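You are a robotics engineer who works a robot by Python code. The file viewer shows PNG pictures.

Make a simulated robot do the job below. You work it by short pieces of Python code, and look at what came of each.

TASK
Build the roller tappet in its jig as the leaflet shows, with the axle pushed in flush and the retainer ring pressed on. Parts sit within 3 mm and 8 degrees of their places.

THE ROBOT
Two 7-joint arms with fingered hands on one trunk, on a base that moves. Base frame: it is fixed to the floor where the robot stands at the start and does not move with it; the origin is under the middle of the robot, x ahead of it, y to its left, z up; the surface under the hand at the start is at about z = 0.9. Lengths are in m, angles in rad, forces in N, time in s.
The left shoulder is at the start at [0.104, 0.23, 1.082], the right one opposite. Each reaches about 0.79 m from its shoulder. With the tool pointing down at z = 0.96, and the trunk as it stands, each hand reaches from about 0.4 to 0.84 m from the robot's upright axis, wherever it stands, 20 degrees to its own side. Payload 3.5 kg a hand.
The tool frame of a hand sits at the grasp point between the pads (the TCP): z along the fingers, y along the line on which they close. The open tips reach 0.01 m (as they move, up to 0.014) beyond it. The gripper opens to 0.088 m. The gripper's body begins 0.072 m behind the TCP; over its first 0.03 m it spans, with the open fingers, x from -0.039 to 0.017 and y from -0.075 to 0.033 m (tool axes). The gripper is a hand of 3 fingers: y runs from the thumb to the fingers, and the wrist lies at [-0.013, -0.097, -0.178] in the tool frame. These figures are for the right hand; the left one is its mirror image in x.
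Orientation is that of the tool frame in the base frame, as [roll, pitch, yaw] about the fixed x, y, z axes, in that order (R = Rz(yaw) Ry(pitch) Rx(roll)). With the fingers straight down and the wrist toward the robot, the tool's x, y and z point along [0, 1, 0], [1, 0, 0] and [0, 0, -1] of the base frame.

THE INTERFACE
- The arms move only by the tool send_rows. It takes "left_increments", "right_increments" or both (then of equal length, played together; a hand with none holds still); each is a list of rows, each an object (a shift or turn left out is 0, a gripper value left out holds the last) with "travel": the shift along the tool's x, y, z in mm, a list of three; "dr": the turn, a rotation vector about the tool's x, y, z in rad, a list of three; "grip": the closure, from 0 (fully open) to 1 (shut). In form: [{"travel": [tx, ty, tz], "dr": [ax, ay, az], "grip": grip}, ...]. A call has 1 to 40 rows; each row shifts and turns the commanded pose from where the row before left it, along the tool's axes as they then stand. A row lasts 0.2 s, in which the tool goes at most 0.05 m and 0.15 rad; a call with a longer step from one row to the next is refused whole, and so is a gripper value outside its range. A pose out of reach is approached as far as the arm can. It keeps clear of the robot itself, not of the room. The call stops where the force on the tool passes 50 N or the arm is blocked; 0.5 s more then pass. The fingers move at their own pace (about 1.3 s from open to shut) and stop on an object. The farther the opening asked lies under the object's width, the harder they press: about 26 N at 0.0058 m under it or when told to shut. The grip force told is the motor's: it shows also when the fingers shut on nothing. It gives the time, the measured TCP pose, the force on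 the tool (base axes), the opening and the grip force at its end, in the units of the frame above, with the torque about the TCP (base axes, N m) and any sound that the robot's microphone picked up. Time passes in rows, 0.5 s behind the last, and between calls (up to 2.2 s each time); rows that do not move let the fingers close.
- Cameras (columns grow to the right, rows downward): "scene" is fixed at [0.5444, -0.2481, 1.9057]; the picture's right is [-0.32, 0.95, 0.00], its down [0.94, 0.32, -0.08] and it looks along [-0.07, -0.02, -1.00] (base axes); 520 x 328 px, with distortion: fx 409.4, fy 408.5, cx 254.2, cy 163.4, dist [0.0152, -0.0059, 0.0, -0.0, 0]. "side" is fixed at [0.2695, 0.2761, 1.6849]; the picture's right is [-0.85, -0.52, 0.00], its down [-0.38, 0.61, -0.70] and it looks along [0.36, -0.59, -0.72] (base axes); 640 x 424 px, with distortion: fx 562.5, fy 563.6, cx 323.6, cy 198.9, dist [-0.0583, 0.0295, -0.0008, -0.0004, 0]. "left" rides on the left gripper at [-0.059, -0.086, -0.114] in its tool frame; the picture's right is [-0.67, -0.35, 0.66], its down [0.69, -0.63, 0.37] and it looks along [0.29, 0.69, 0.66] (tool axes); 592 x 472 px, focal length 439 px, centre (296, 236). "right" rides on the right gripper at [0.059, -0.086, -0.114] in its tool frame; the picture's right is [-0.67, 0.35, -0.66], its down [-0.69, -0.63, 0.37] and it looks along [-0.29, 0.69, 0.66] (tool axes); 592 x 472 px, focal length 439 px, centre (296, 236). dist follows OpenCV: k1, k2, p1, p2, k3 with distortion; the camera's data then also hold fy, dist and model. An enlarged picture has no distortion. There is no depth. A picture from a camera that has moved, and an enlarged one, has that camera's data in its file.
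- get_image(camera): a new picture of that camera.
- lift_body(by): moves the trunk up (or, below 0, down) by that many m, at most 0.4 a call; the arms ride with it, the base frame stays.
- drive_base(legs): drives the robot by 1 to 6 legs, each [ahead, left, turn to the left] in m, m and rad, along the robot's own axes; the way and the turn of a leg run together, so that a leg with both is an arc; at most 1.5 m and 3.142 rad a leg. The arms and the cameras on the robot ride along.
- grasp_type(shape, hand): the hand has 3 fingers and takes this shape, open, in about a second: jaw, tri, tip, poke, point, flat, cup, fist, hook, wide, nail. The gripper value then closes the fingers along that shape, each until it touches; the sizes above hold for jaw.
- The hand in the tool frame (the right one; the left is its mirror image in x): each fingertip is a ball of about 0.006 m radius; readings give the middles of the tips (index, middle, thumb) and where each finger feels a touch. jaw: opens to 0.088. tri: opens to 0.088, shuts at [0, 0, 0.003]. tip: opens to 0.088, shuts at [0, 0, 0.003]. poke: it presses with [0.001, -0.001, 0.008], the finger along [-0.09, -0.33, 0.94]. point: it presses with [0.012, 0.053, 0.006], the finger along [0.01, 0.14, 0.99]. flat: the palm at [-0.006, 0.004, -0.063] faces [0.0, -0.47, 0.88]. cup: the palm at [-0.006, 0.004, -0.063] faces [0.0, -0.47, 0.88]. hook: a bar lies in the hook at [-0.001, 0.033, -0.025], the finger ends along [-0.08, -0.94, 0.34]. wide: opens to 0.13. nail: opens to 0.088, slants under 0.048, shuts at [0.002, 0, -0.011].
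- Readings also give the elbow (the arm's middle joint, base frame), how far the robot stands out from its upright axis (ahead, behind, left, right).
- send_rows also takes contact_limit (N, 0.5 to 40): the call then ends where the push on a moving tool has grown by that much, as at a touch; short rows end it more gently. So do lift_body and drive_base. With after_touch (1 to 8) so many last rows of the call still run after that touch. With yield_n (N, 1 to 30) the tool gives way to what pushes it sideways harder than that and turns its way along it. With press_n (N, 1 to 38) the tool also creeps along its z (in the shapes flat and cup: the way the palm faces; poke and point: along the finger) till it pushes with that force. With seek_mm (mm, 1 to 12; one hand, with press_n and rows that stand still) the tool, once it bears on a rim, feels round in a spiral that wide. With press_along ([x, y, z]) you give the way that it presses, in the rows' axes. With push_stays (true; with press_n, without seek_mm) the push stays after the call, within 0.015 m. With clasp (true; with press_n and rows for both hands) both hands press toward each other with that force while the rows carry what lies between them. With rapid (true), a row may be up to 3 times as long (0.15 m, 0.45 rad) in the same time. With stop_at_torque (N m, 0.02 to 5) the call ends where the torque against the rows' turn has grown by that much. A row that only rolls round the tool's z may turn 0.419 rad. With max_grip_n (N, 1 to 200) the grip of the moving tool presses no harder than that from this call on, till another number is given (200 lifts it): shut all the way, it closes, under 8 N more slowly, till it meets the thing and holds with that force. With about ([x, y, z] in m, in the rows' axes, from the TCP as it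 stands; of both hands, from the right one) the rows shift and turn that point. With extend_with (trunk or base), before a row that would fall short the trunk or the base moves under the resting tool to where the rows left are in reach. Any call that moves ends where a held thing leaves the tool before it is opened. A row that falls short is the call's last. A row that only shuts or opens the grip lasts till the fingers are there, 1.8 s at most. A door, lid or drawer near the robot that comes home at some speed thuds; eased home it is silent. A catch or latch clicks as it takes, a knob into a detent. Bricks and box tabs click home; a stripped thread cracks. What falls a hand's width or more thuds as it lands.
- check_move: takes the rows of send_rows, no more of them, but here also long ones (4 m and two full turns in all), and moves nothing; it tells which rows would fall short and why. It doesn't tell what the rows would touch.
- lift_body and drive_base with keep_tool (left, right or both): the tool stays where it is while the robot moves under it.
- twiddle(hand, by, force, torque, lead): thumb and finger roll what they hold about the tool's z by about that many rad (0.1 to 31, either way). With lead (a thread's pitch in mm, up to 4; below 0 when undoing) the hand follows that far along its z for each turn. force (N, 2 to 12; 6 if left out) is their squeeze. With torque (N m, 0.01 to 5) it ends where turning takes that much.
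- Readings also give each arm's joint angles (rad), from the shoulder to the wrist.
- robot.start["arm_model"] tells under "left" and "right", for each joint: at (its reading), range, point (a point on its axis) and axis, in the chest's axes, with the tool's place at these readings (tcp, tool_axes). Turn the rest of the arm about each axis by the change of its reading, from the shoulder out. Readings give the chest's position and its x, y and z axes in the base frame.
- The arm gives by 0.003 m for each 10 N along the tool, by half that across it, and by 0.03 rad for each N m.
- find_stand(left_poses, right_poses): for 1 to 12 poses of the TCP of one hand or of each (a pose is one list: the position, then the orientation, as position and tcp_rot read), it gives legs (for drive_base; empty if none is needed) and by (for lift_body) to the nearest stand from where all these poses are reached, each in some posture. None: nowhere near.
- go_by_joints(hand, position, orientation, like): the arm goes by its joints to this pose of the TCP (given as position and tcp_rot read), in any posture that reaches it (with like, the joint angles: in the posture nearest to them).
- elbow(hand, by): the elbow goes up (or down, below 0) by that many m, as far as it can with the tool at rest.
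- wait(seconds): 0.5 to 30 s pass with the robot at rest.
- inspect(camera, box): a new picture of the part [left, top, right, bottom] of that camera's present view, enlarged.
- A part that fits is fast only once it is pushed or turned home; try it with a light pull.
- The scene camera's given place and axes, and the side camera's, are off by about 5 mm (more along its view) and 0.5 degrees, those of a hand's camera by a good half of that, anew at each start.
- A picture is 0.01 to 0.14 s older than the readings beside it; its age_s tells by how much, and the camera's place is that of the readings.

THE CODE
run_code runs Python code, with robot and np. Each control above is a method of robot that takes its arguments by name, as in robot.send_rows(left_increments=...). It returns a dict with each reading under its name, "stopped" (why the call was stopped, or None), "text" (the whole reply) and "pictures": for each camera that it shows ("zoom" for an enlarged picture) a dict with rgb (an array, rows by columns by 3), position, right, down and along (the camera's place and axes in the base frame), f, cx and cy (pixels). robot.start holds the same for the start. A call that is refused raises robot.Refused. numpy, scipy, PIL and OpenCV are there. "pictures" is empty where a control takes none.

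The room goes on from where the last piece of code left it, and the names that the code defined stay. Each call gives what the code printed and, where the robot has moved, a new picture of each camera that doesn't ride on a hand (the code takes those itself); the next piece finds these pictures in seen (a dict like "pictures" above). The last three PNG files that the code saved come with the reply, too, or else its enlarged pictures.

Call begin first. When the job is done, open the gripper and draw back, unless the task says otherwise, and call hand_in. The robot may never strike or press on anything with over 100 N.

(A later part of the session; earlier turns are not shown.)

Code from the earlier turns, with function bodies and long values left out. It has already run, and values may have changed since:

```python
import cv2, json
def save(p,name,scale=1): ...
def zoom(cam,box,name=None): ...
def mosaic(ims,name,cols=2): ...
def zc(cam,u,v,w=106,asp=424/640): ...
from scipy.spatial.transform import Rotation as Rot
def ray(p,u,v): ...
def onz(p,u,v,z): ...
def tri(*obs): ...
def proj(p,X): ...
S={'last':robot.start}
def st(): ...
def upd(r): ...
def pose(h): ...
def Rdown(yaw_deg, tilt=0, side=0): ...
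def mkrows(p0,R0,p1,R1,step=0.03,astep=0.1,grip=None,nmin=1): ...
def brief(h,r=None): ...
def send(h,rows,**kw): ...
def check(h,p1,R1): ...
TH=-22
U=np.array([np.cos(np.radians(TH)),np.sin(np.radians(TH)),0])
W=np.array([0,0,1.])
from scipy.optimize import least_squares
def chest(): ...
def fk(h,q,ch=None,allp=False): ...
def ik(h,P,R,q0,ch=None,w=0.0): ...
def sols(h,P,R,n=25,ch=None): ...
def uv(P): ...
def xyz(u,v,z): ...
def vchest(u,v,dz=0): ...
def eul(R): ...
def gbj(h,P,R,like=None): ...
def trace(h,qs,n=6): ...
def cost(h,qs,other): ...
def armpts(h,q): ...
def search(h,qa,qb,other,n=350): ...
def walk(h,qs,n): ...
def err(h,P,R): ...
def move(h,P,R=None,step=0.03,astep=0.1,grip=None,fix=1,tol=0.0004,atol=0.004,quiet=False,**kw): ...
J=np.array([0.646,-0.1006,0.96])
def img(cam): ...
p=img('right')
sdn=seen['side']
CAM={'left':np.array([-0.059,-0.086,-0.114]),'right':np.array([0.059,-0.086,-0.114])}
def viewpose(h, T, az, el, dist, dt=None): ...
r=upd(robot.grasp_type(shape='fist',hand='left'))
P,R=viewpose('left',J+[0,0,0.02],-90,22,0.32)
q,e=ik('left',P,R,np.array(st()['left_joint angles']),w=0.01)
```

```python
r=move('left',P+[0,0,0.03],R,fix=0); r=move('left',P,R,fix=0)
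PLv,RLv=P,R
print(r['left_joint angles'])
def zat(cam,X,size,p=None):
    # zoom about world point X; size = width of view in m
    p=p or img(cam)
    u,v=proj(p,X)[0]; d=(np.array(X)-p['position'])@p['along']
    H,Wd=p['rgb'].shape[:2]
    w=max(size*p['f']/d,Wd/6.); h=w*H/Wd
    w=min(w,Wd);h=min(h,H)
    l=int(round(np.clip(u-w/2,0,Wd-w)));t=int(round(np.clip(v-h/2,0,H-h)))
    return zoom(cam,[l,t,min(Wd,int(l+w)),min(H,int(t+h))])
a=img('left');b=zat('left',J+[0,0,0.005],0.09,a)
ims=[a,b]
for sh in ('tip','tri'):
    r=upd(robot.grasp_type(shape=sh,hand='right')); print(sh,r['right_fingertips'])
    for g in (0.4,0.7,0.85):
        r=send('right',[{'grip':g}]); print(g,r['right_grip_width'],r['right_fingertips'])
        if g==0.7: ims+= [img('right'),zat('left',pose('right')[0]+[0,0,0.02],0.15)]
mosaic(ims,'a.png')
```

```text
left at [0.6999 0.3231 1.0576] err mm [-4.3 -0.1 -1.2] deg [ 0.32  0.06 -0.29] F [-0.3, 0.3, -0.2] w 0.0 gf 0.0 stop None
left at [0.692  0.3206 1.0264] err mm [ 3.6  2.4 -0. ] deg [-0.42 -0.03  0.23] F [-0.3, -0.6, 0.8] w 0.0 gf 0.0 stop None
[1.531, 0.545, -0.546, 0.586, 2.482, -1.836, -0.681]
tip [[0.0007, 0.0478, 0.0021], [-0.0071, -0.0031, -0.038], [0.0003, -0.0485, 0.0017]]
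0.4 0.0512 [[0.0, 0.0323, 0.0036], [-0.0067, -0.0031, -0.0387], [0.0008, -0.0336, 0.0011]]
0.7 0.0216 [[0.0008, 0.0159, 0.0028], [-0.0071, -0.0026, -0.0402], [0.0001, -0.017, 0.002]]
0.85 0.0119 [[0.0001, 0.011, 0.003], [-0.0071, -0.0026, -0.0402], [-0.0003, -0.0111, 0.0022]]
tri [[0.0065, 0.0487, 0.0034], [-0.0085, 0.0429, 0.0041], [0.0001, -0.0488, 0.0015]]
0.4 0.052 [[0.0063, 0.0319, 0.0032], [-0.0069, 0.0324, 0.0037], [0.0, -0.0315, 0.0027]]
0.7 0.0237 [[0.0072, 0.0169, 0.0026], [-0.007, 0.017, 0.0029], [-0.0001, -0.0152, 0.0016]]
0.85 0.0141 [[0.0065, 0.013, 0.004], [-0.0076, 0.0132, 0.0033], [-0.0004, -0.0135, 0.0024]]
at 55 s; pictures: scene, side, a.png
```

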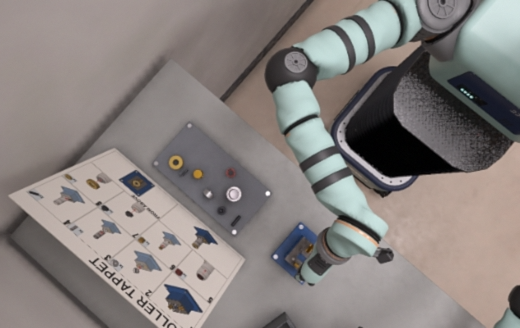

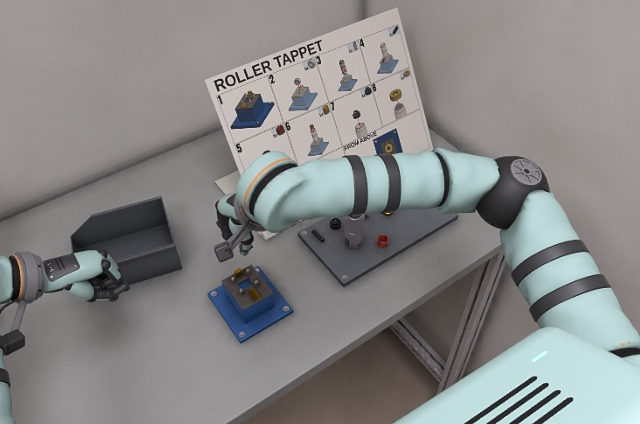

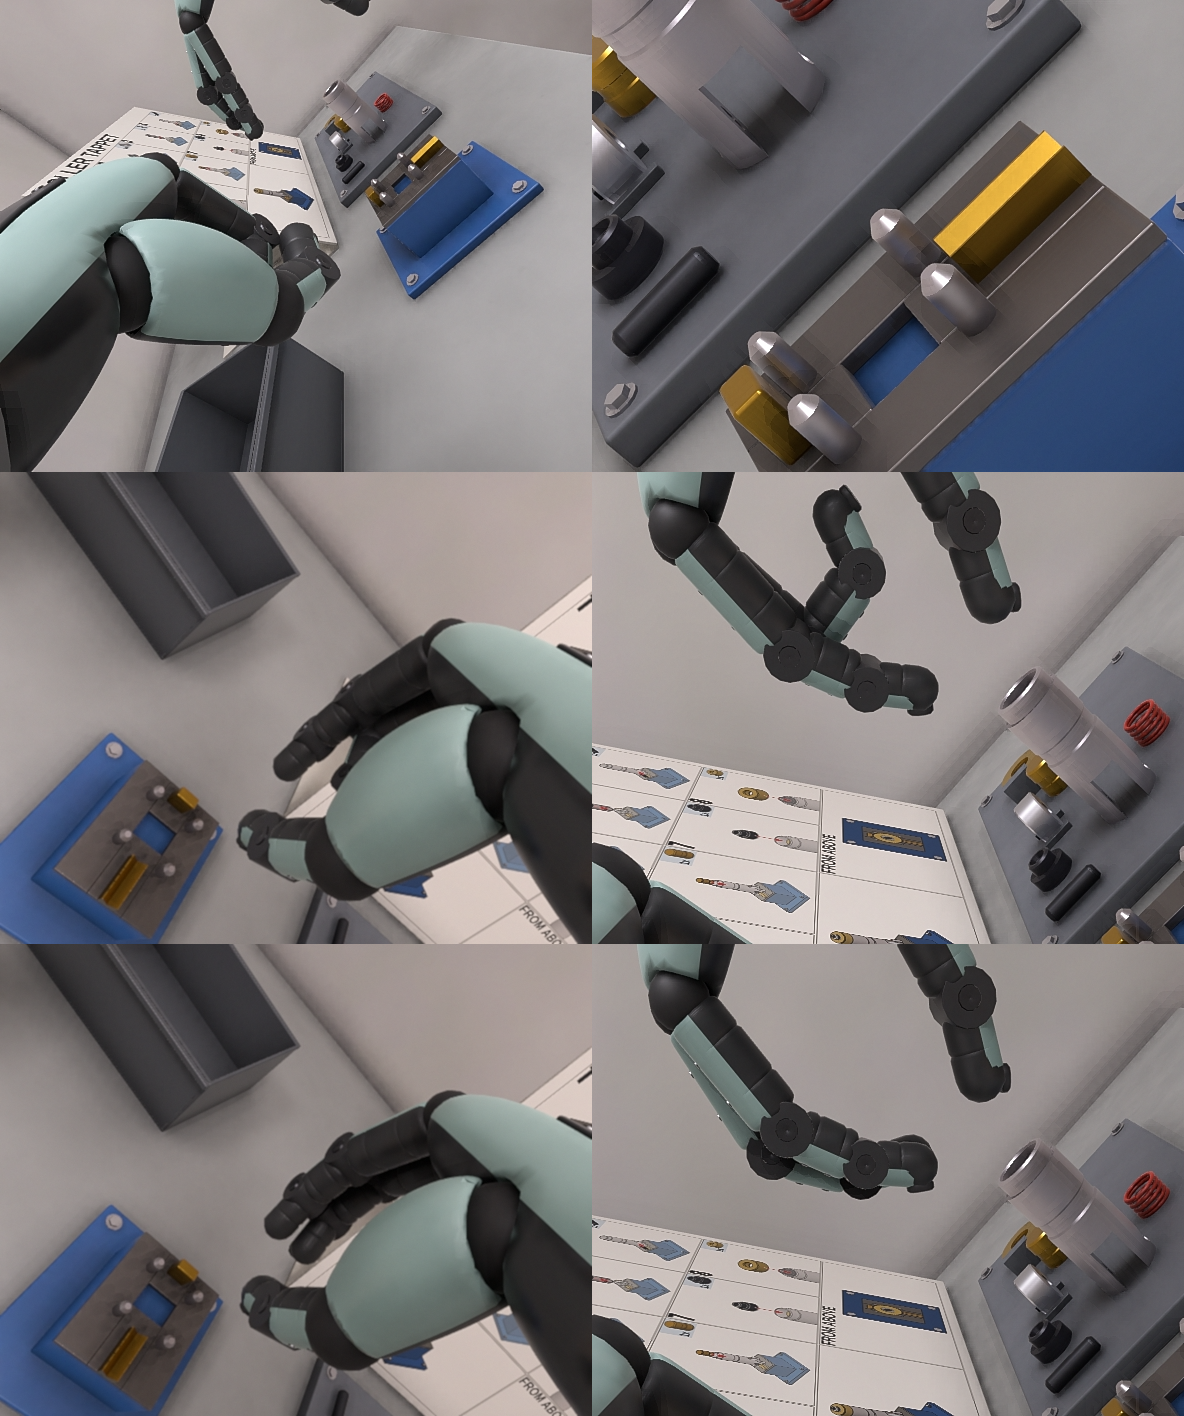

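```python
def rect(p,X,size,Wd=640,H=520,up=None):
    o=np.array(p['position'],float);a=np.array(X)-o;d=np.linalg.norm(a);a/=d
    if up is None: up=W if abs(a[2])<0.95 else U
    r=np.cross(a,up);r/=np.linalg.norm(r);dn=np.cross(a,r)
    f=Wd*d/size
    q={'position':o,'right':r,'down':dn,'along':a,'f':f,'cx':Wd/2,'cy':H/2}
    K=lambda c:np.array([[c['f'],0,c['cx']],[0,c['f'],c['cy']],[0,0,1]])
    Rm=lambda c:np.array([c['right'],c['down'],c['along']])
    Hm=K(p)@Rm(p)@Rm(q).T@np.linalg.inv(K(q))
    q['rgb']=cv2.warpPerspective(p['rgb'],Hm,(Wd,H),flags=cv2.INTER_CUBIC|cv2.WARP_INVERSE_MAP)
    return q
def view(cam,X,size,gam=0.8,**kw):
    z=zat(cam,X,size*1.25);q=rect(z,X,size,**kw);q['src']=z;q['cam']=cam
    if cam in('left','right'): q['tool']=pose(cam)
    q['rgb']=(255*(q['rgb']/255.)**gam).astype(np.uint8)
    return q
def ticks(q):
    im=(q['rgb'] if isinstance(q,dict) else q).copy();H,Wd=im.shape[:2]
    for x in range(0,Wd,50):
        cv2.line(im,(x,0),(x,6),(0,255,0),1)
        if x%100==0: cv2.putText(im,str(x),(x+2,16),0,0.35,(0,255,0),1)
    for y in range(0,H,50):
        cv2.line(im,(0,y),(6,y),(0,255,0),1)
        if y%100==0: cv2.putText(im,str(y),(8,y+4),0,0.35,(0,255,0),1)
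    return im
def settle(h,n=3): return send(h,[{'travel':[0,0,0]}]*n)
def move(h,P,R=None,step=0.03,astep=0.1,grip=None,fix=1,tol=0.0004,atol=0.004,quiet=False,**kw):
    P=np.array(P,float)
    p0,R0=pose(h)
    if R is None: R=R0
    rows=mkrows(p0,R0,P,R,step,astep,grip)
    for i in range(0,len(rows),40):
        r=send(h,rows[i:i+40],**kw)
        if r['stopped']: break
    if not r['stopped']: r=upd(robot.wait(seconds=0.8))
    for k in range(fix):
        if r['stopped']: break
        e,a=err(h,P,R)
        if np.linalg.norm(e)<tol and np.linalg.norm(a)<atol: break
        if np.linalg.norm(e)>0.012: print('large error',e); break
        p0,R0=pose(h); r=send(h,mkrows(p0,R0,P,R),**kw)
        if not r['stopped']: r=upd(robot.wait(seconds=0.5))
    e,a=err(h,P,R)
    if not quiet: print(h,'at',uv(pose(h)[0]),'err mm',(uv(e)*1000).round(1),'deg',np.degrees(a).round(2),'F',r[h+'_contact_force'],'w',r[h+'_grip_width'],'gf',r[h+'_finger_force'],'stop',r['stopped'])
    return r
r=upd(robot.grasp_type(shape='tip',hand='right'))
move('right',J+[0,0,0.06],Rdown(-22),fix=0)
move('left',PLv,RLv,fix=0)
A1=view('left',J+[0,0,0.003],0.09);A2=view('right',J+[0,0,0.003],0.09)
save(ticks(A1),'a.png');save(ticks(A2),'b.png')
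```

```text
right at [0.6358 0.1477 1.0205] err mm [ 0.9  1.  -0.5] deg [-0.21  0.17 -0.45] F [0.0, 0.2, -0.1] w 0.0804 gf 0.0 stop None
left at [0.6977 0.324  1.0263] err mm [-2.1 -1.   0.1] deg [ 0.04 -0.19  0.17] F [-0.2, 0.5, -0.6] w 0.0 gf 0.0 stop None
at 60 s; pictures: scene, side, a.png, b.png
```

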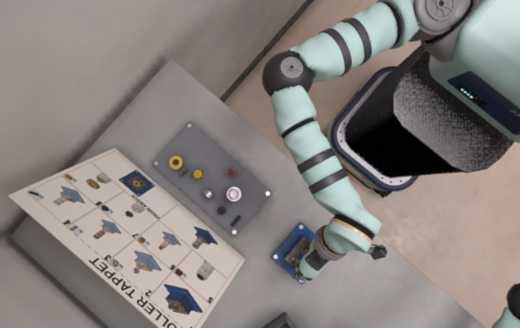

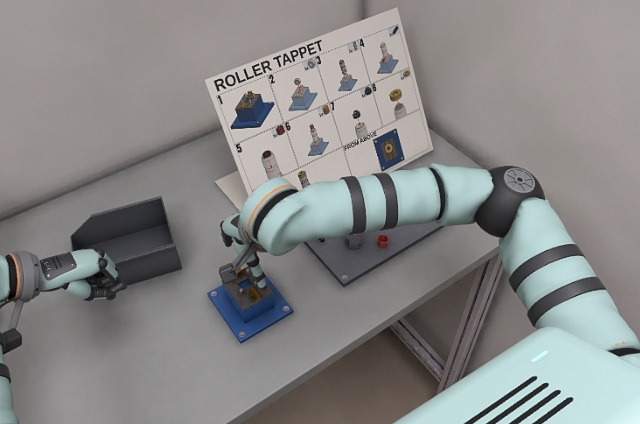

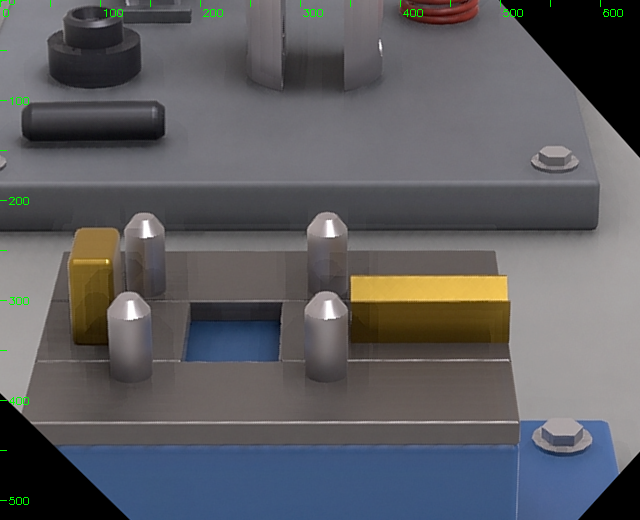

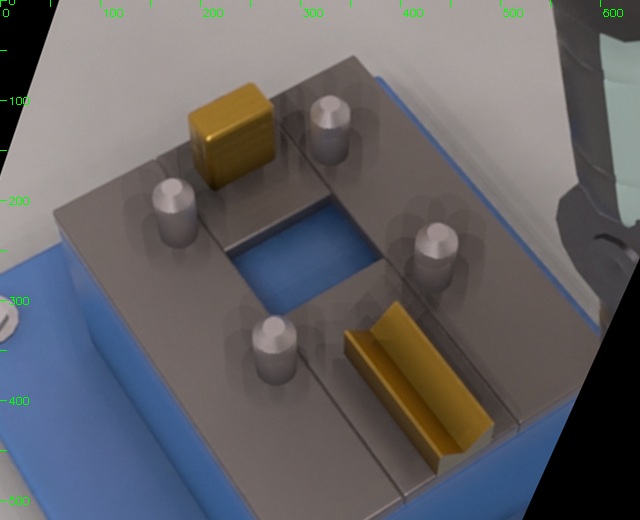

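```python
pins={'nl':((326,294),(274,324)),'nr':((327,214),(437,230)),'fr':((146,215),(329,102)),'fl':((129,294),(173,185))}
for k,(a,b) in pins.items():
    X,e=tri((A1,*a),(A2,*b));print(k,uv(X),e)
for k,a,b in [('pocket fl',(184,361),(226,250)),('pocket fr',(191,302),(331,194)),('pocket nr',(281,302),(384,258)),('pocket nl',(280,361),(277,317)),('top fr',(64,252),(354,56)),('top fl',(22,422),(54,212)),('V near left',(509,303),(437,456)),('V far left',(351,303),(345,332)),('V far right',(350,276),(396,301)),('V near right',(507,276),(494,424))]:
    X,e=tri((A1,*a),(A2,*b));print(k,uv(X),e)
for X in ([0.6384,-0.0833,0.9709],[0.6282,-0.1078,0.9709],[0.6532,-0.1184,0.9711],[0.6636,-0.0931,0.9715]): print(uv(X),proj(A1,X),proj(A2,X))
print(uv(A1['position']),uv(A2['position']))
print(st()['robot x, y, heading'])
for h in('left','right'):
    p,R=fk(h,st()[h+'_joint angles']);print(uv(p-pose(h)[0]),np.degrees(Rot.from_matrix(R.T@pose(h)[1]).as_rotvec()))
```

```text
nl [0.6344 0.1586 0.9614] [0.0018 0.0018]
nr [0.6341 0.1306 0.9611] [0.0017 0.0017]
fr [0.6614 0.1307 0.9613] [0.0011 0.0011]
fl [0.6618 0.1583 0.9615] [0.0014 0.0014]
pocket fl [0.6547 0.1544 0.9491] [0.0014 0.0014]
pocket fr [0.6545 0.1351 0.9489] [0.0015 0.0015]
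pocket nr [0.6408 0.1347 0.9485] [0.0019 0.0019]
pocket nl [0.6409 0.1542 0.9489] [0.0017 0.0017]
top fr [0.6754 0.116  0.9485] [0.0013 0.0013]
top fl [0.6754 0.1729 0.9495] [0.0014 0.0014]
V near left [0.6079 0.1497 0.9556] [0.0021 0.0021]
V far left [0.6306 0.1492 0.9554] [0.0019 0.0019]
V far right [0.6306 0.1402 0.9554] [0.0019 0.0019]
V near right [0.6075 0.1403 0.9554] [0.0022 0.0022]
[0.6231 0.1619 0.9709] [[421.5072 247.5276]] [[294.1703 351.3766]]
[0.6228 0.1354 0.9709] [[415.009  171.3624]] [[459.8138 254.5395]]
[0.65   0.1349 0.9711] [[227.0936 169.2952]] [[347.6476 117.9206]]
[0.6502 0.1623 0.9715] [[219.6207 245.0559]] [[182.6315 205.3471]]
[0.6385 0.4445 1.0997] [0.5511 0.2067 1.133 ]
[0.1179, 0.197, -0.382]
[-0.0051 -0.0007  0.0033] [ 0.0215 -0.1985 -0.1364]
[-0.0049  0.0002  0.0014] [0.1977 0.0654 0.1582]
at 60 s; pictures: none, as the robot has not moved
```

```python
J=xyz(0.648,0.1445,0.949)
CV=[]
for yaw,tilt,side,off in [(-22-35,0,0,(0,0,0.055)),(-22+40,0,0,(0,0,0.055)),(-22+75,0,0,(-0.01,0,0.06)),(-22,25,0,(0.02,-0.02,0.07)),(-22,-15,0,(-0.04,-0.02,0.05)),(-22,0,0,(0.0,0.0,0.04))]:
    move('right',J+xyz(*off),Rdown(yaw,tilt,side),fix=0)
    CV.append(view('right',J+[0,0,0.005],0.075))
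mosaic([ticks(c) for c in CV[:2]],'a.png');mosaic([ticks(c) for c in CV[2:4]],'b.png');mosaic([ticks(c) for c in CV[4:]],'c.png')
```

```text
right at [0.6479 0.1445 1.004 ] err mm [ 0.1 -0.   0. ] deg [ 0.09 -0.    0.4 ] F [0.1, -0.3, 0.0] w 0.0804 gf 0.0 stop None
right at [0.647  0.1462 1.0017] err mm [ 1.  -1.7  2.3] deg [-0.09  0.    0.  ] F [0.7, 0.0, 0.0] w 0.0804 gf 0.1 stop None
right at [0.6395 0.1441 1.0105] err mm [-1.5  0.4 -1.5] deg [-0.03 -0.23  0.01] F [-0.4, 0.1, -0.3] w 0.0804 gf 0.1 stop None
right at [0.6672 0.126  1.0169] err mm [ 0.8 -1.5  2.1] deg [-0.24 -0.13  0.13] F [-0.3, 0.3, 0.1] w 0.0804 gf 0.0 stop None
right at [0.6076 0.1243 0.9991] err mm [ 0.4  0.2 -0.1] deg [ 0.16 -0.21 -0.11] F [-0.8, -0.3, 0.7] w 0.0804 gf 0.1 stop None
right at [0.6483 0.1442 0.9897] err mm [-0.3  0.3 -0.7] deg [ 0.09  0.29 -0.05] F [-0.4, -0.2, 0.2] w 0.0804 gf 0.0 stop None
at 81 s; pictures: scene, side, a.png, b.png, c.png
```

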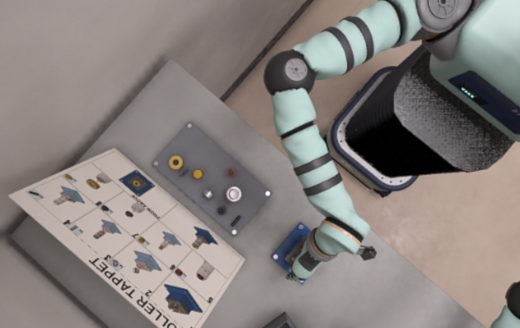

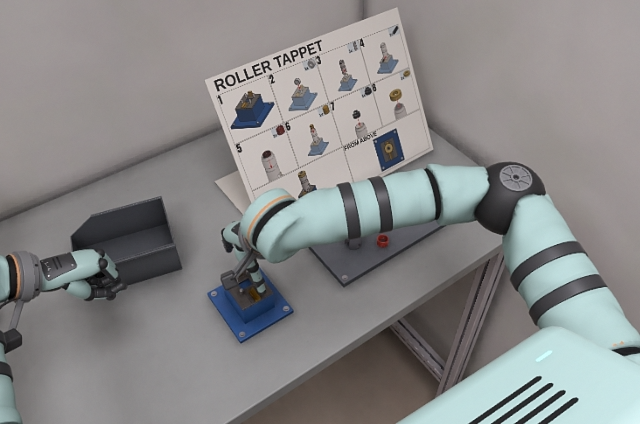

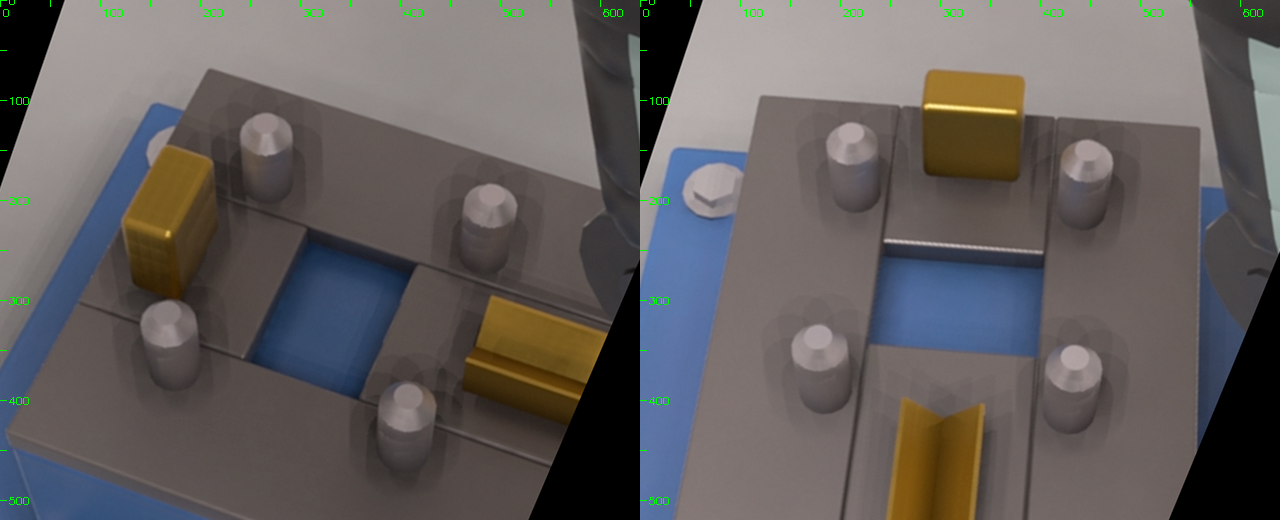

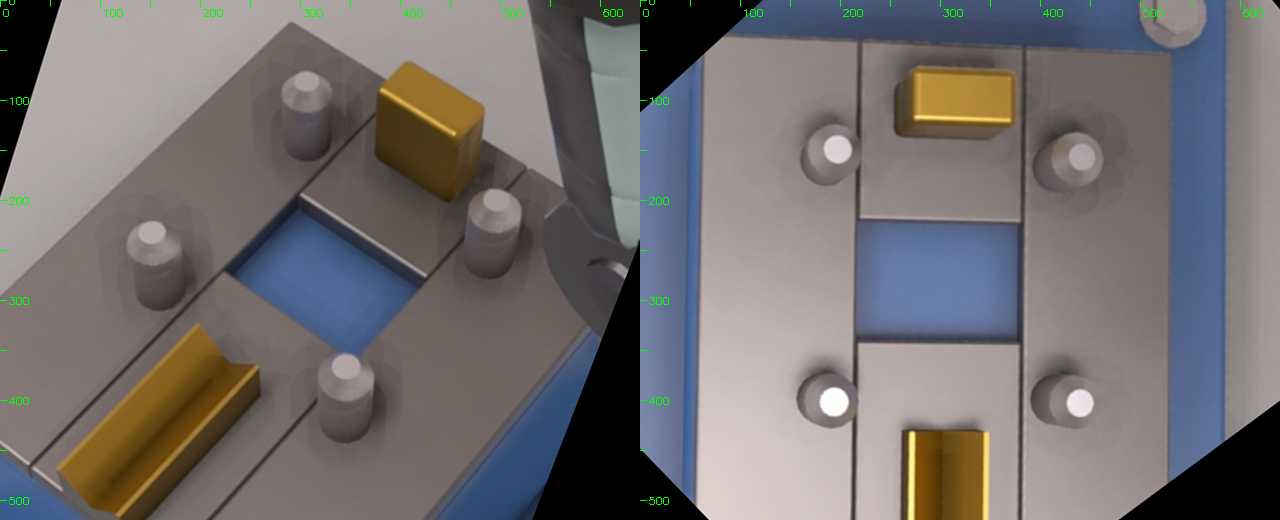

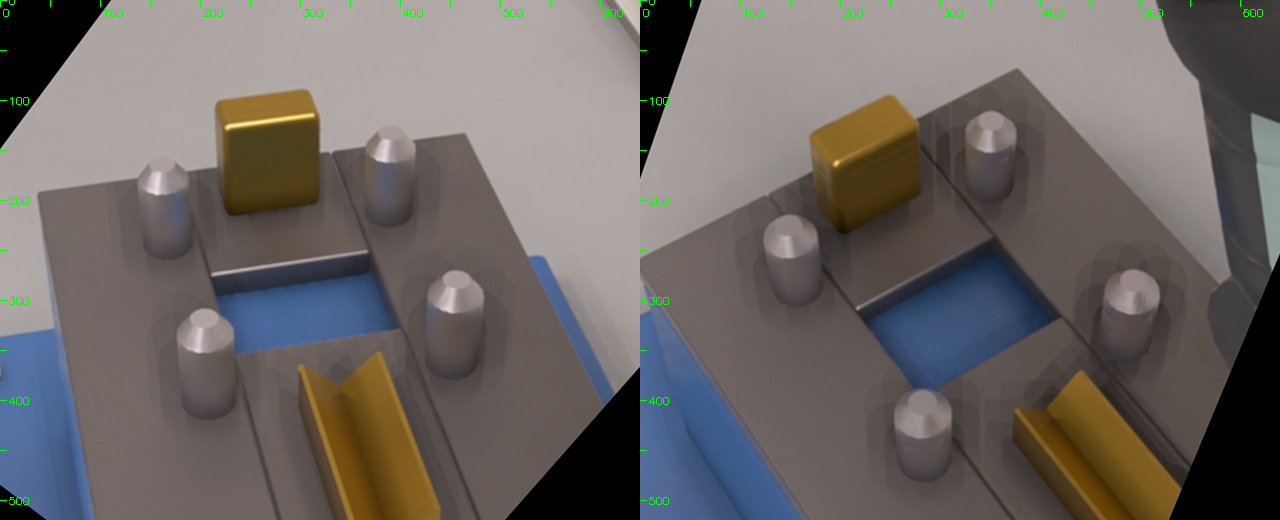

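```python
o=640
obs=[
 (CV[0],{'fl':(167,311),'fr':(266,123),'nr':(492,194),'nl':(408,394),'Pfr':(307,228),'Pnr':(418,264),'Pfl':(245,358),'Pnl':(360,399),'Tfr':(209,69),'Tfl':(7,434),'Vfr':(491,296),'Vfl':(467,355)}),
 (CV[1],{'fl':(852-o,132),'fr':(1088-o,149),'nr':(1075-o,357),'nl':(819-o,336),'Pfl':(884-o,241),'Pfr':(1043-o,252),'Pnl':(868-o,345),'Pnr':(1037-o,357),'Tfl':(761-o,96),'Tfr':(1200-o,127),'Vfl':(902-o,398),'Vfr':(984-o,404)}),
 (CV[2],{'fl':(307,81),'fr':(496,199),'nr':(346,366),'nl':(152,232),'Pfl':(301,194),'Pfr':(428,277),'Pnl':(224,272),'Tfl':(291,22),'Vfl':(198,324),'Vfr':(259,367)}),
 (CV[3],{'fl':(838-o,149),'fr':(1081-o,156),'nr':(1080-o,403),'nl':(834-o,402),'Pfl':(858-o,218),'Pfr':(1021-o,221),'Pnl':(857-o,341),'Pnr':(1021-o,342),'Tfr':(1171-o,52),'Vfl':(908-o,431),'Vfr':(989-o,431)}),
 (CV[4],{'fl':(162,164),'fr':(390,133),'nr':(456,279),'nl':(204,317),'Pfl':(212,274),'Pfr':(368,253),'Pnr':(402,330),'Tfl':(39,193),'Tfr':(465,134),'Vfl':(299,365),'Vfr':(380,352)}),
 (CV[5],{'fl':(790-o,224),'fr':(991-o,120),'nr':(1134-o,279),'nl':(923-o,401),'Pfl':(856-o,310),'Pfr':(993-o,238),'Pnr':(1060-o,319),'Tfr':(1017-o,68),'Vfl':(1014-o,410),'Vfr':(1081-o,371)}),
 (A2,{'nl':(274,324),'nr':(437,230),'fr':(329,102),'fl':(173,185),'Pfl':(226,250),'Pfr':(331,194),'Pnr':(384,258),'Tfr':(354,56),'Tfl':(54,212),'Vfl':(345,332),'Vfr':(396,301),'Vnl':(437,456),'Vnr':(494,424)}),
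]
obsL=[(A1,{'nl':(326,294),'nr':(327,214),'fr':(146,215),'fl':(129,294),'Pfl':(184,361),'Pfr':(191,302),'Pnr':(281,302),'Pnl':(280,361),'Tfr':(64,252),'Tfl':(22,422),'Vnl':(509,303),'Vfl':(351,303),'Vfr':(350,276),'Vnr':(507,276)})]
def jigpts(g):
    a,h,pu,pv,tu,tv,v0,v1,vv,vh=g
    return {'fl':(a,a,h),'fr':(a,-a,h),'nr':(-a,-a,h),'nl':(-a,a,h),'Pfl':(pu,pv,0),'Pfr':(pu,-pv,0),'Pnr':(-pu,-pv,0),'Pnl':(-pu,pv,0),'Tfl':(tu,tv,0),'Tfr':(tu,-tv,0),'Vfl':(-v0,vv,vh),'Vfr':(-v0,-vv,vh),'Vnl':(-v1,vv,vh),'Vnr':(-v1,-vv,vh)}
def corr(q,c):
    # c: translation(mm), rotvec(deg) in the tool frame
    p,R=q['tool'];dR=R@Rot.from_rotvec(np.radians(c[3:6])).as_matrix()@R.T
    n=dict(q);n['position']=q['position']+R@c[:3]/1000
    for k in('right','down','along'): n[k]=dR@q[k]
    return n
def jw(x,l):
    return xyz(*x[:3])+Rot.from_euler('z',TH+x[3],degrees=True).as_matrix()@np.array(l)/1000
def res(x):
    out=[];pts=jigpts(x[4:14])
    for i,(q,d) in enumerate(obs):
        n=corr(q,x[14:20]);n['position']=n['position']+x[26+3*i:29+3*i]/1000
        for k,px in d.items(): out+=list((proj(n,jw(x,pts[k]))[0]-px)/1.5)
    for q,d in obsL:
        n=corr(q,x[20:26])
        for k,px in d.items(): out+=list((proj(n,jw(x,pts[k]))[0]-px)/1.5)
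    out+=list(x[14:17]/3)+list(x[17:20]/0.3)+list(x[20:23]/3)+list(x[23:26]/0.3)+list(x[26:]/0.3)
    return np.array(out)
x0=np.r_[0.648,0.1445,0.949,0,13.8,12.3,6.9,9.7,27.7,28.3,17.2,40,4.6,6.5,np.zeros(12+3*len(obs))]
s=least_squares(res,x0,x_scale='jac');x=s.x
print('jig',x[:4]);print('geom',x[4:14]);print('camR',x[14:20]);print('camL',x[20:26]);print(x[26:].reshape(-1,3));print(np.sqrt(np.mean(s.fun**2)))
```

```text
jig [ 0.648   0.1472  0.95   -0.458 ]
geom [13.5528 12.4644  7.0337  9.5376 27.5533 27.5984 17.0761 39.5571  4.3902  6.843 ]
camR [-0.9025  4.4695  3.4576 -0.054   0.0843 -0.2254]
camL [-1.6214 -3.5355 -2.8273  0.0441  0.0264 -0.1064]
[[ 0.0111  0.0593 -0.2574]
 [ 0.7017 -0.2281  0.4317]
 [-0.4482 -0.0605 -0.2068]
 [-0.1922  0.4503 -0.396 ]
 [-0.3521 -0.0399 -0.3301]
 [ 0.3222 -0.9206  0.8429]
 [-0.0435  0.6932 -0.0972]]
0.7534089954304166
at 81 s; pictures: none, as the robot has not moved
```

```python
CC={'right':x[14:20].copy(),'left':x[20:26].copy()};XJ=x.copy()
J=xyz(*x[:3]);JY=TH+x[3];RJ=Rot.from_euler('z',JY,degrees=True).as_matrix()
def jl(P): return RJ.T@(np.array(P)-J)*1000
def lj(a,b,c): return J+RJ@np.array([a,b,c])/1000
def cimg(cam,p):
    if cam in CC:
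        p=dict(p);p['tool']=pose(cam);p=corr(p,CC[cam])
    return p
def img(cam): return cimg(cam,robot.get_image(camera=cam)['pictures'][cam])
def zoom(cam,box,name=None):
    p=cimg(cam,robot.inspect(camera=cam,box=box)['pictures']['zoom'])
    if name: save(p,name)
    return p
off=J-np.array([0.646,-0.1006,0.96])
parts={'ring':[0.5312,-0.4518,0.9256],'plunger':[0.5406,-0.3906,0.9375],'spring':[0.5133,-0.3182,0.9316],'body':[0.5578,-0.2916,0.9952],'seat':[0.605,-0.3097,0.9344],'axle':[0.6172,-0.27,0.9238],'roller':[0.5751,-0.3503,0.945]}
parts={k:np.array(v)+off for k,v in parts.items()}
for k,v in parts.items(): print(k,uv(v))
move('right',J+[0,0,0.10],Rdown(-22),fix=0)
Lr=view('left',parts['roller']-[0,0,0.012],0.11);Lb=view('left',parts['body']-[0,0,0.04],0.12)
move('right',parts['roller']+xyz(0.0,0.0,0.105),Rdown(-22,20),fix=0)
T1=view('right',parts['roller']-[0,0,0.012],0.07);T1a=img('right')
mosaic([ticks(Lr),ticks(Lb)],'a.png');mosaic([ticks(T1),T1a],'b.png')
```

```text
ring [ 0.6732 -0.2214  0.9156]
plunger [ 0.659  -0.1611  0.9275]
spring [ 0.6065 -0.1042  0.9216]
body [ 0.6378 -0.0629  0.9852]
seat [ 0.6884 -0.062   0.9244]
axle [ 0.6848 -0.0206  0.9138]
roller [ 0.6759 -0.1108  0.935 ]
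right at [0.6488 0.1473 1.052 ] err mm [-0.7 -0.  -2. ] deg [0.15 0.06 0.07] F [0.2, 0.0, -0.6] w 0.0804 gf 0.1 stop None
right at [ 0.6765 -0.1117  1.0373] err mm [-0.7  0.9  2.7] deg [-0.14 -0.36  0.02] F [0.3, 0.0, -0.1] w 0.0804 gf 0.1 stop None
at 89 s; pictures: scene, side, a.png, b.png
```

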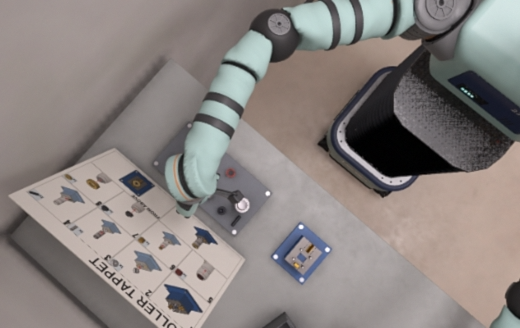

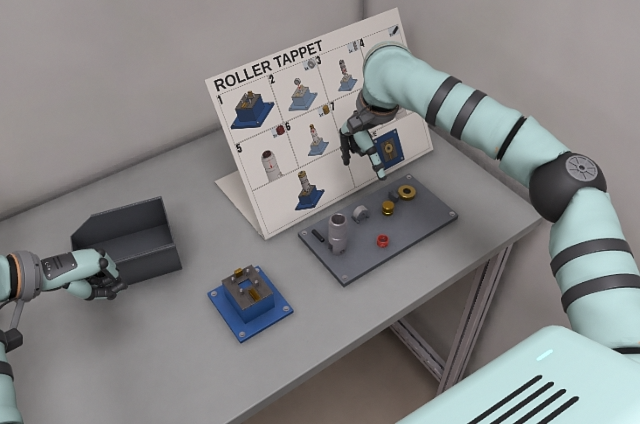

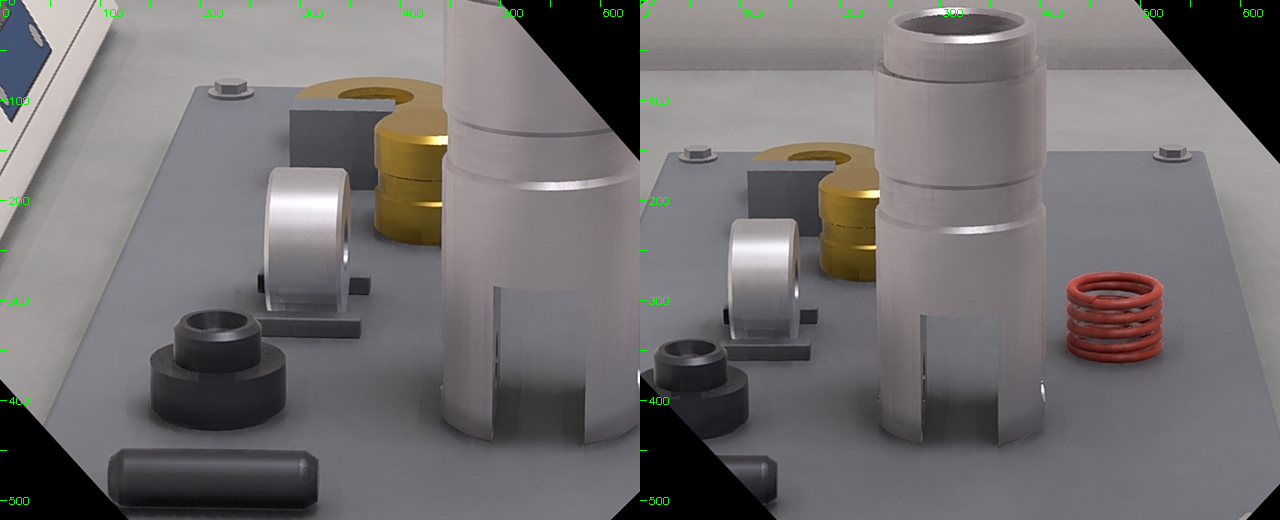

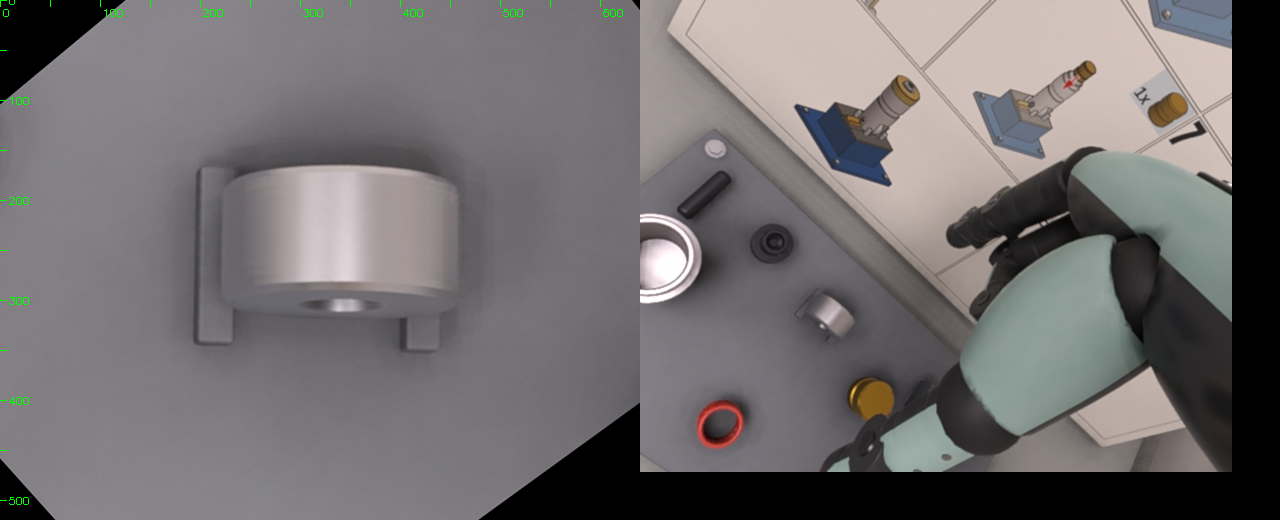

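```python
def circ(c,ax,r,n=72):
    ax=np.array(ax,float)/np.linalg.norm(ax);a=np.cross(ax,[0.3,0.5,0.81]);a/=np.linalg.norm(a);b=np.cross(ax,a)
    t=np.linspace(0,2*np.pi,n+1)[:,None];return np.array(c)+r*(np.cos(t)*a+np.sin(t)*b)
def over(q,curves,col=(0,255,0),im=None,dots=False):
    im=ticks(q) if im is None else im
    for c in curves:
        px=proj(q,np.array(c))
        if len(px)==1: cv2.drawMarker(im,tuple(np.round(px[0]).astype(int).tolist()),col,cv2.MARKER_CROSS,10,1)
        elif dots:
            for p_ in px: cv2.circle(im,tuple(np.round(p_*16).astype(int).tolist()),10,col,-1,cv2.LINE_AA,4)
        else: cv2.polylines(im,[np.round(px*16).astype(np.int32)],False,col,1,cv2.LINE_AA,4)
    return im
def yawv(d): return np.array([np.cos(np.radians(d)),np.sin(np.radians(d)),0])
def rollerM(c,ax): return [circ(c+ax*s*0.0065,ax,0.0123,48) for s in(-1,1)]+[circ(c-ax*0.0065,ax,0.0045,24)]+[circ(c+ax*s*0.0058,ax,0.013,48) for s in(-1,1)]
X,e=tri((T1,341,305),(Lr,346,250));print(uv(X),e)
ax=yawv(JY);RC=X+ax*0.0065;print(uv(RC))
mosaic([over(T1,rollerM(RC,ax),dots=True),over(Lr,rollerM(RC,ax),dots=True)],'a.png')
c3=corr(CV[3],CC['right']);a1=corr(A1,CC['left'])
X,e=tri((c3,912-640,122),(a1,118,260));print('stop block',jl(X),e)
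```

```text
[ 0.6712 -0.1129  0.9242] [0.0004 0.0004]
[ 0.6777 -0.113   0.9242]
stop block [16.4535  5.2506 13.8276] [0.0005 0.0005]
at 89 s; pictures: a.png
```

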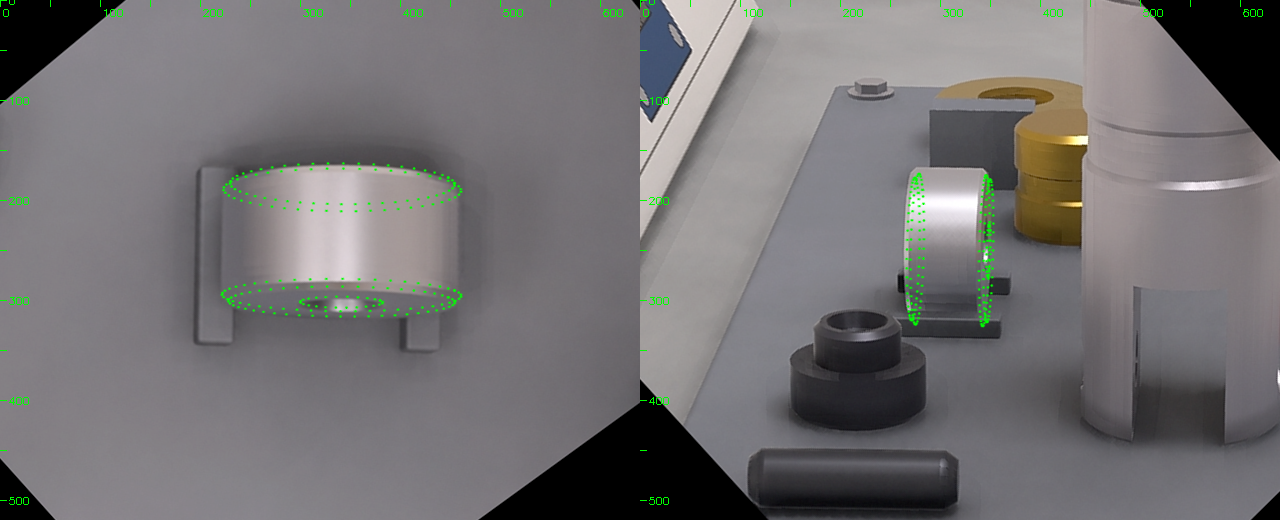

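```python
def tips(h='right'):
    p,R=pose(h); return np.array([p+R@np.array(t) for t in st()[h+'_fingertips']])
def balls(q,h='right',idx=(0,2)):
    T=tips(h); return [circ(T[i],T[i]-q['position'],0.006,24) for i in idx]
RG=Rdown(JY)
move('right',RC+[0,0,0.08],RG,grip=0.62,fix=0)
move('right',RC+[0,0,0.03],RG,step=0.015)
print(st()['right_fingertips'])
a=view('left',RC+[0,0,0.012],0.08);b=view('right',RC+[0,0,0.012],0.08)
mosaic([over(a,rollerM(RC,ax)+balls(a),dots=True),over(b,rollerM(RC,ax)+balls(b),dots=True)],'a.png')
```

```text
right at [ 0.6756 -0.1157  1.0046] err mm [ 2.   2.8 -0.4] deg [-0.09 -0.06 -0.22] F [0.3, -0.7, 0.3] w 0.0317 gf 0.0 stop None
right at [ 0.6782 -0.1138  0.9529] err mm [-0.6  0.9  1.3] deg [ 0.09  0.17 -0.33] F [-0.2, 1.0, -0.2] w 0.0317 gf 0.2 stop None
[[0.0, 0.0229, 0.0039], [-0.0077, -0.0031, -0.0389], [-0.0002, -0.0237, 0.0033]]
at 96 s; pictures: scene, side, a.png
```

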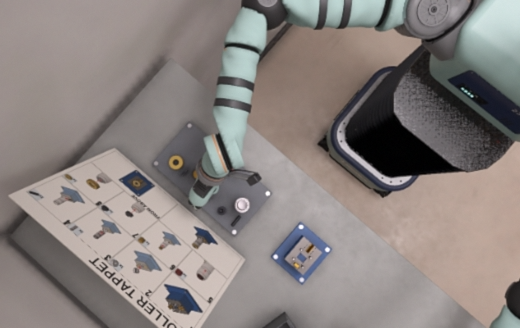

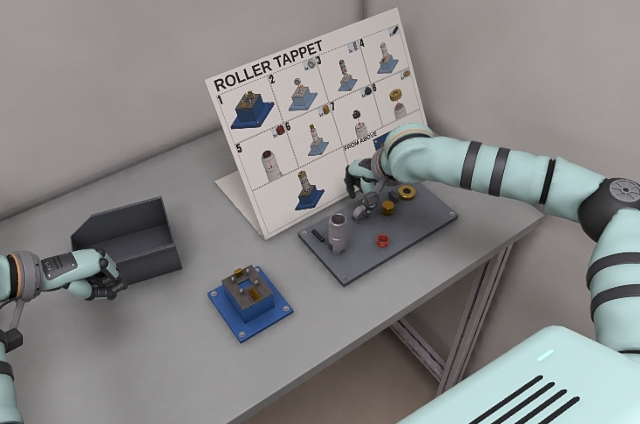

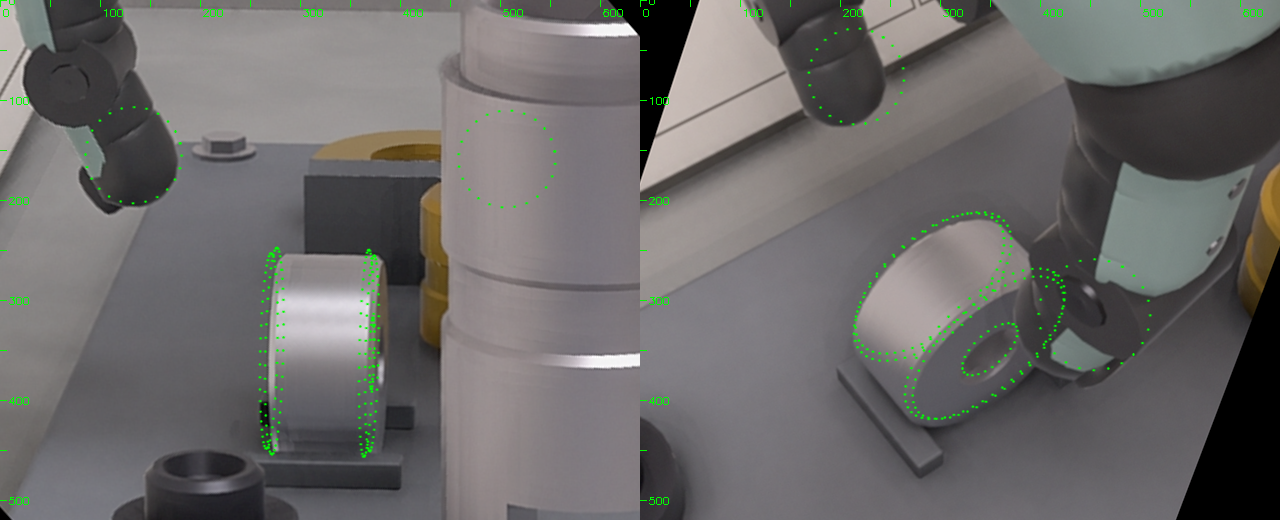

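```python
def rel(h,du=0,dv=0,dz=0,step=0.008,rot=None,grip=None,quiet=False,wait=0.5,**kw):
    # du,dv,dz in mm along the jig's axes; rot = rotation vector (deg) about the jig's axes
    p0,R0=pose(h);R1=R0 if rot is None else Rot.from_rotvec(RJ@np.radians(rot)).as_matrix()@R0
    rows=mkrows(p0,R0,p0+RJ@np.array([du,dv,dz])/1000,R1,step,0.05,grip)
    r=send(h,rows,**kw);t=r['text'];stp=r['stopped']
    if wait and not stp: r=upd(robot.wait(seconds=wait))
    if not quiet: rep(h)
    S['text']=t
    return r
def rep(h='right'):
    r=st();print(h,'uv',uv(pose(h)[0]),'jig',jl(pose(h)[0]).round(1),'F',(RJ.T@np.array(r[h+'_contact_force'])).round(1),'w',r[h+'_grip_width'],'gf',r[h+'_finger_force'],'stop',r['stopped'])
def grip(g,h='right',**kw):
    r=send(h,[{'grip':float(g)}],**kw);rep(h);return r
rel('right',-0.8,-0.7,-16.5,contact_limit=4)
a=view('left',RC+[0,0,0.005],0.06);b=view('right',RC+[0,0,0.005],0.06)
r=grip(1,max_grip_n=7);print(r['text'])
c=view('left',RC+[0,0,0.005],0.06);d=view('right',RC+[0,0,0.005],0.06)
mosaic([ticks(i) for i in(a,b,c,d)],'a.png')
```

```text
right uv [ 0.6782 -0.1144  0.9358] jig [  32.3 -261.3  -14.2] F [-0.2  0.6 -0.2] w 0.0317 gf 0.1 stop None
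right uv [ 0.6782 -0.1144  0.9355] jig [  32.3 -261.3  -14.5] F [0.2 0.4 0. ] w 0.0068 gf 6.8 stop None
t: 99.7
left_position: [0.7676, 0.0376, 1.0248]
left_tcp_rot: [2.758, -0.002, -0.38]
left_contact_force: [0.1, 0.5, -0.6]
left_mean force: [0.14, 0.15, -0.04]
left_moment: [0.02, -0.01, -0.01]
left_grip_width: 0.0
left_finger_force: 0.1
left_shape: fist
left_fingertips: [[-0.0044, -0.0051, -0.0496], [0.0076, -0.006, -0.048], [-0.0165, 0.0153, -0.0155]]
left_joint angles: [1.555, 0.504, -0.487, 0.478, 2.445, -1.881, -0.719]
left_elbow: [0.5781, 0.3061, 1.1196]
right_position: [0.586, -0.3601, 0.9355]
right_tcp_rot: [3.14, 0.003, 1.173]
right_contact_force: [0.3, 0.3, 0.0]
right_mean force: [0.19, -0.18, 0.22]
right_moment: [0.0, 0.02, -0.02]
right_grip_width: 0.0068
right_finger_force: 6.8
right_shape: tip
right_fingertips: [[0.001, 0.0083, 0.0045], [-0.0076, -0.003, -0.0442], [0.0002, -0.0133, 0.003]]
right_touch: [[0.001, 0.0039, 0.0039], -, [-0.0007, -0.0089, 0.0036]]
right_joint angles: [1.403, 1.285, -1.244, 1.503, 1.527, -1.079, 0.988]
right_elbow: [0.2011, -0.3437, 1.1478]
right joints allow a turn about the tool's z of: [1.92, -1.396]
trunk travel left (down, up): [-0.202, 0.253]
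robot x, y, heading: [0.1179, 0.197, -0.382]
stands out: [0.73, 0.254, 0.343, 0.536]
chest position: [0.143, 0.1835, 1.1256]
chest axes: [[0.9142, -0.367, -0.1719], [0.3726, 0.928, 0.0008], [0.1592, -0.0648, 0.9851]]
at 100 s; pictures: scene, side, a.png
```

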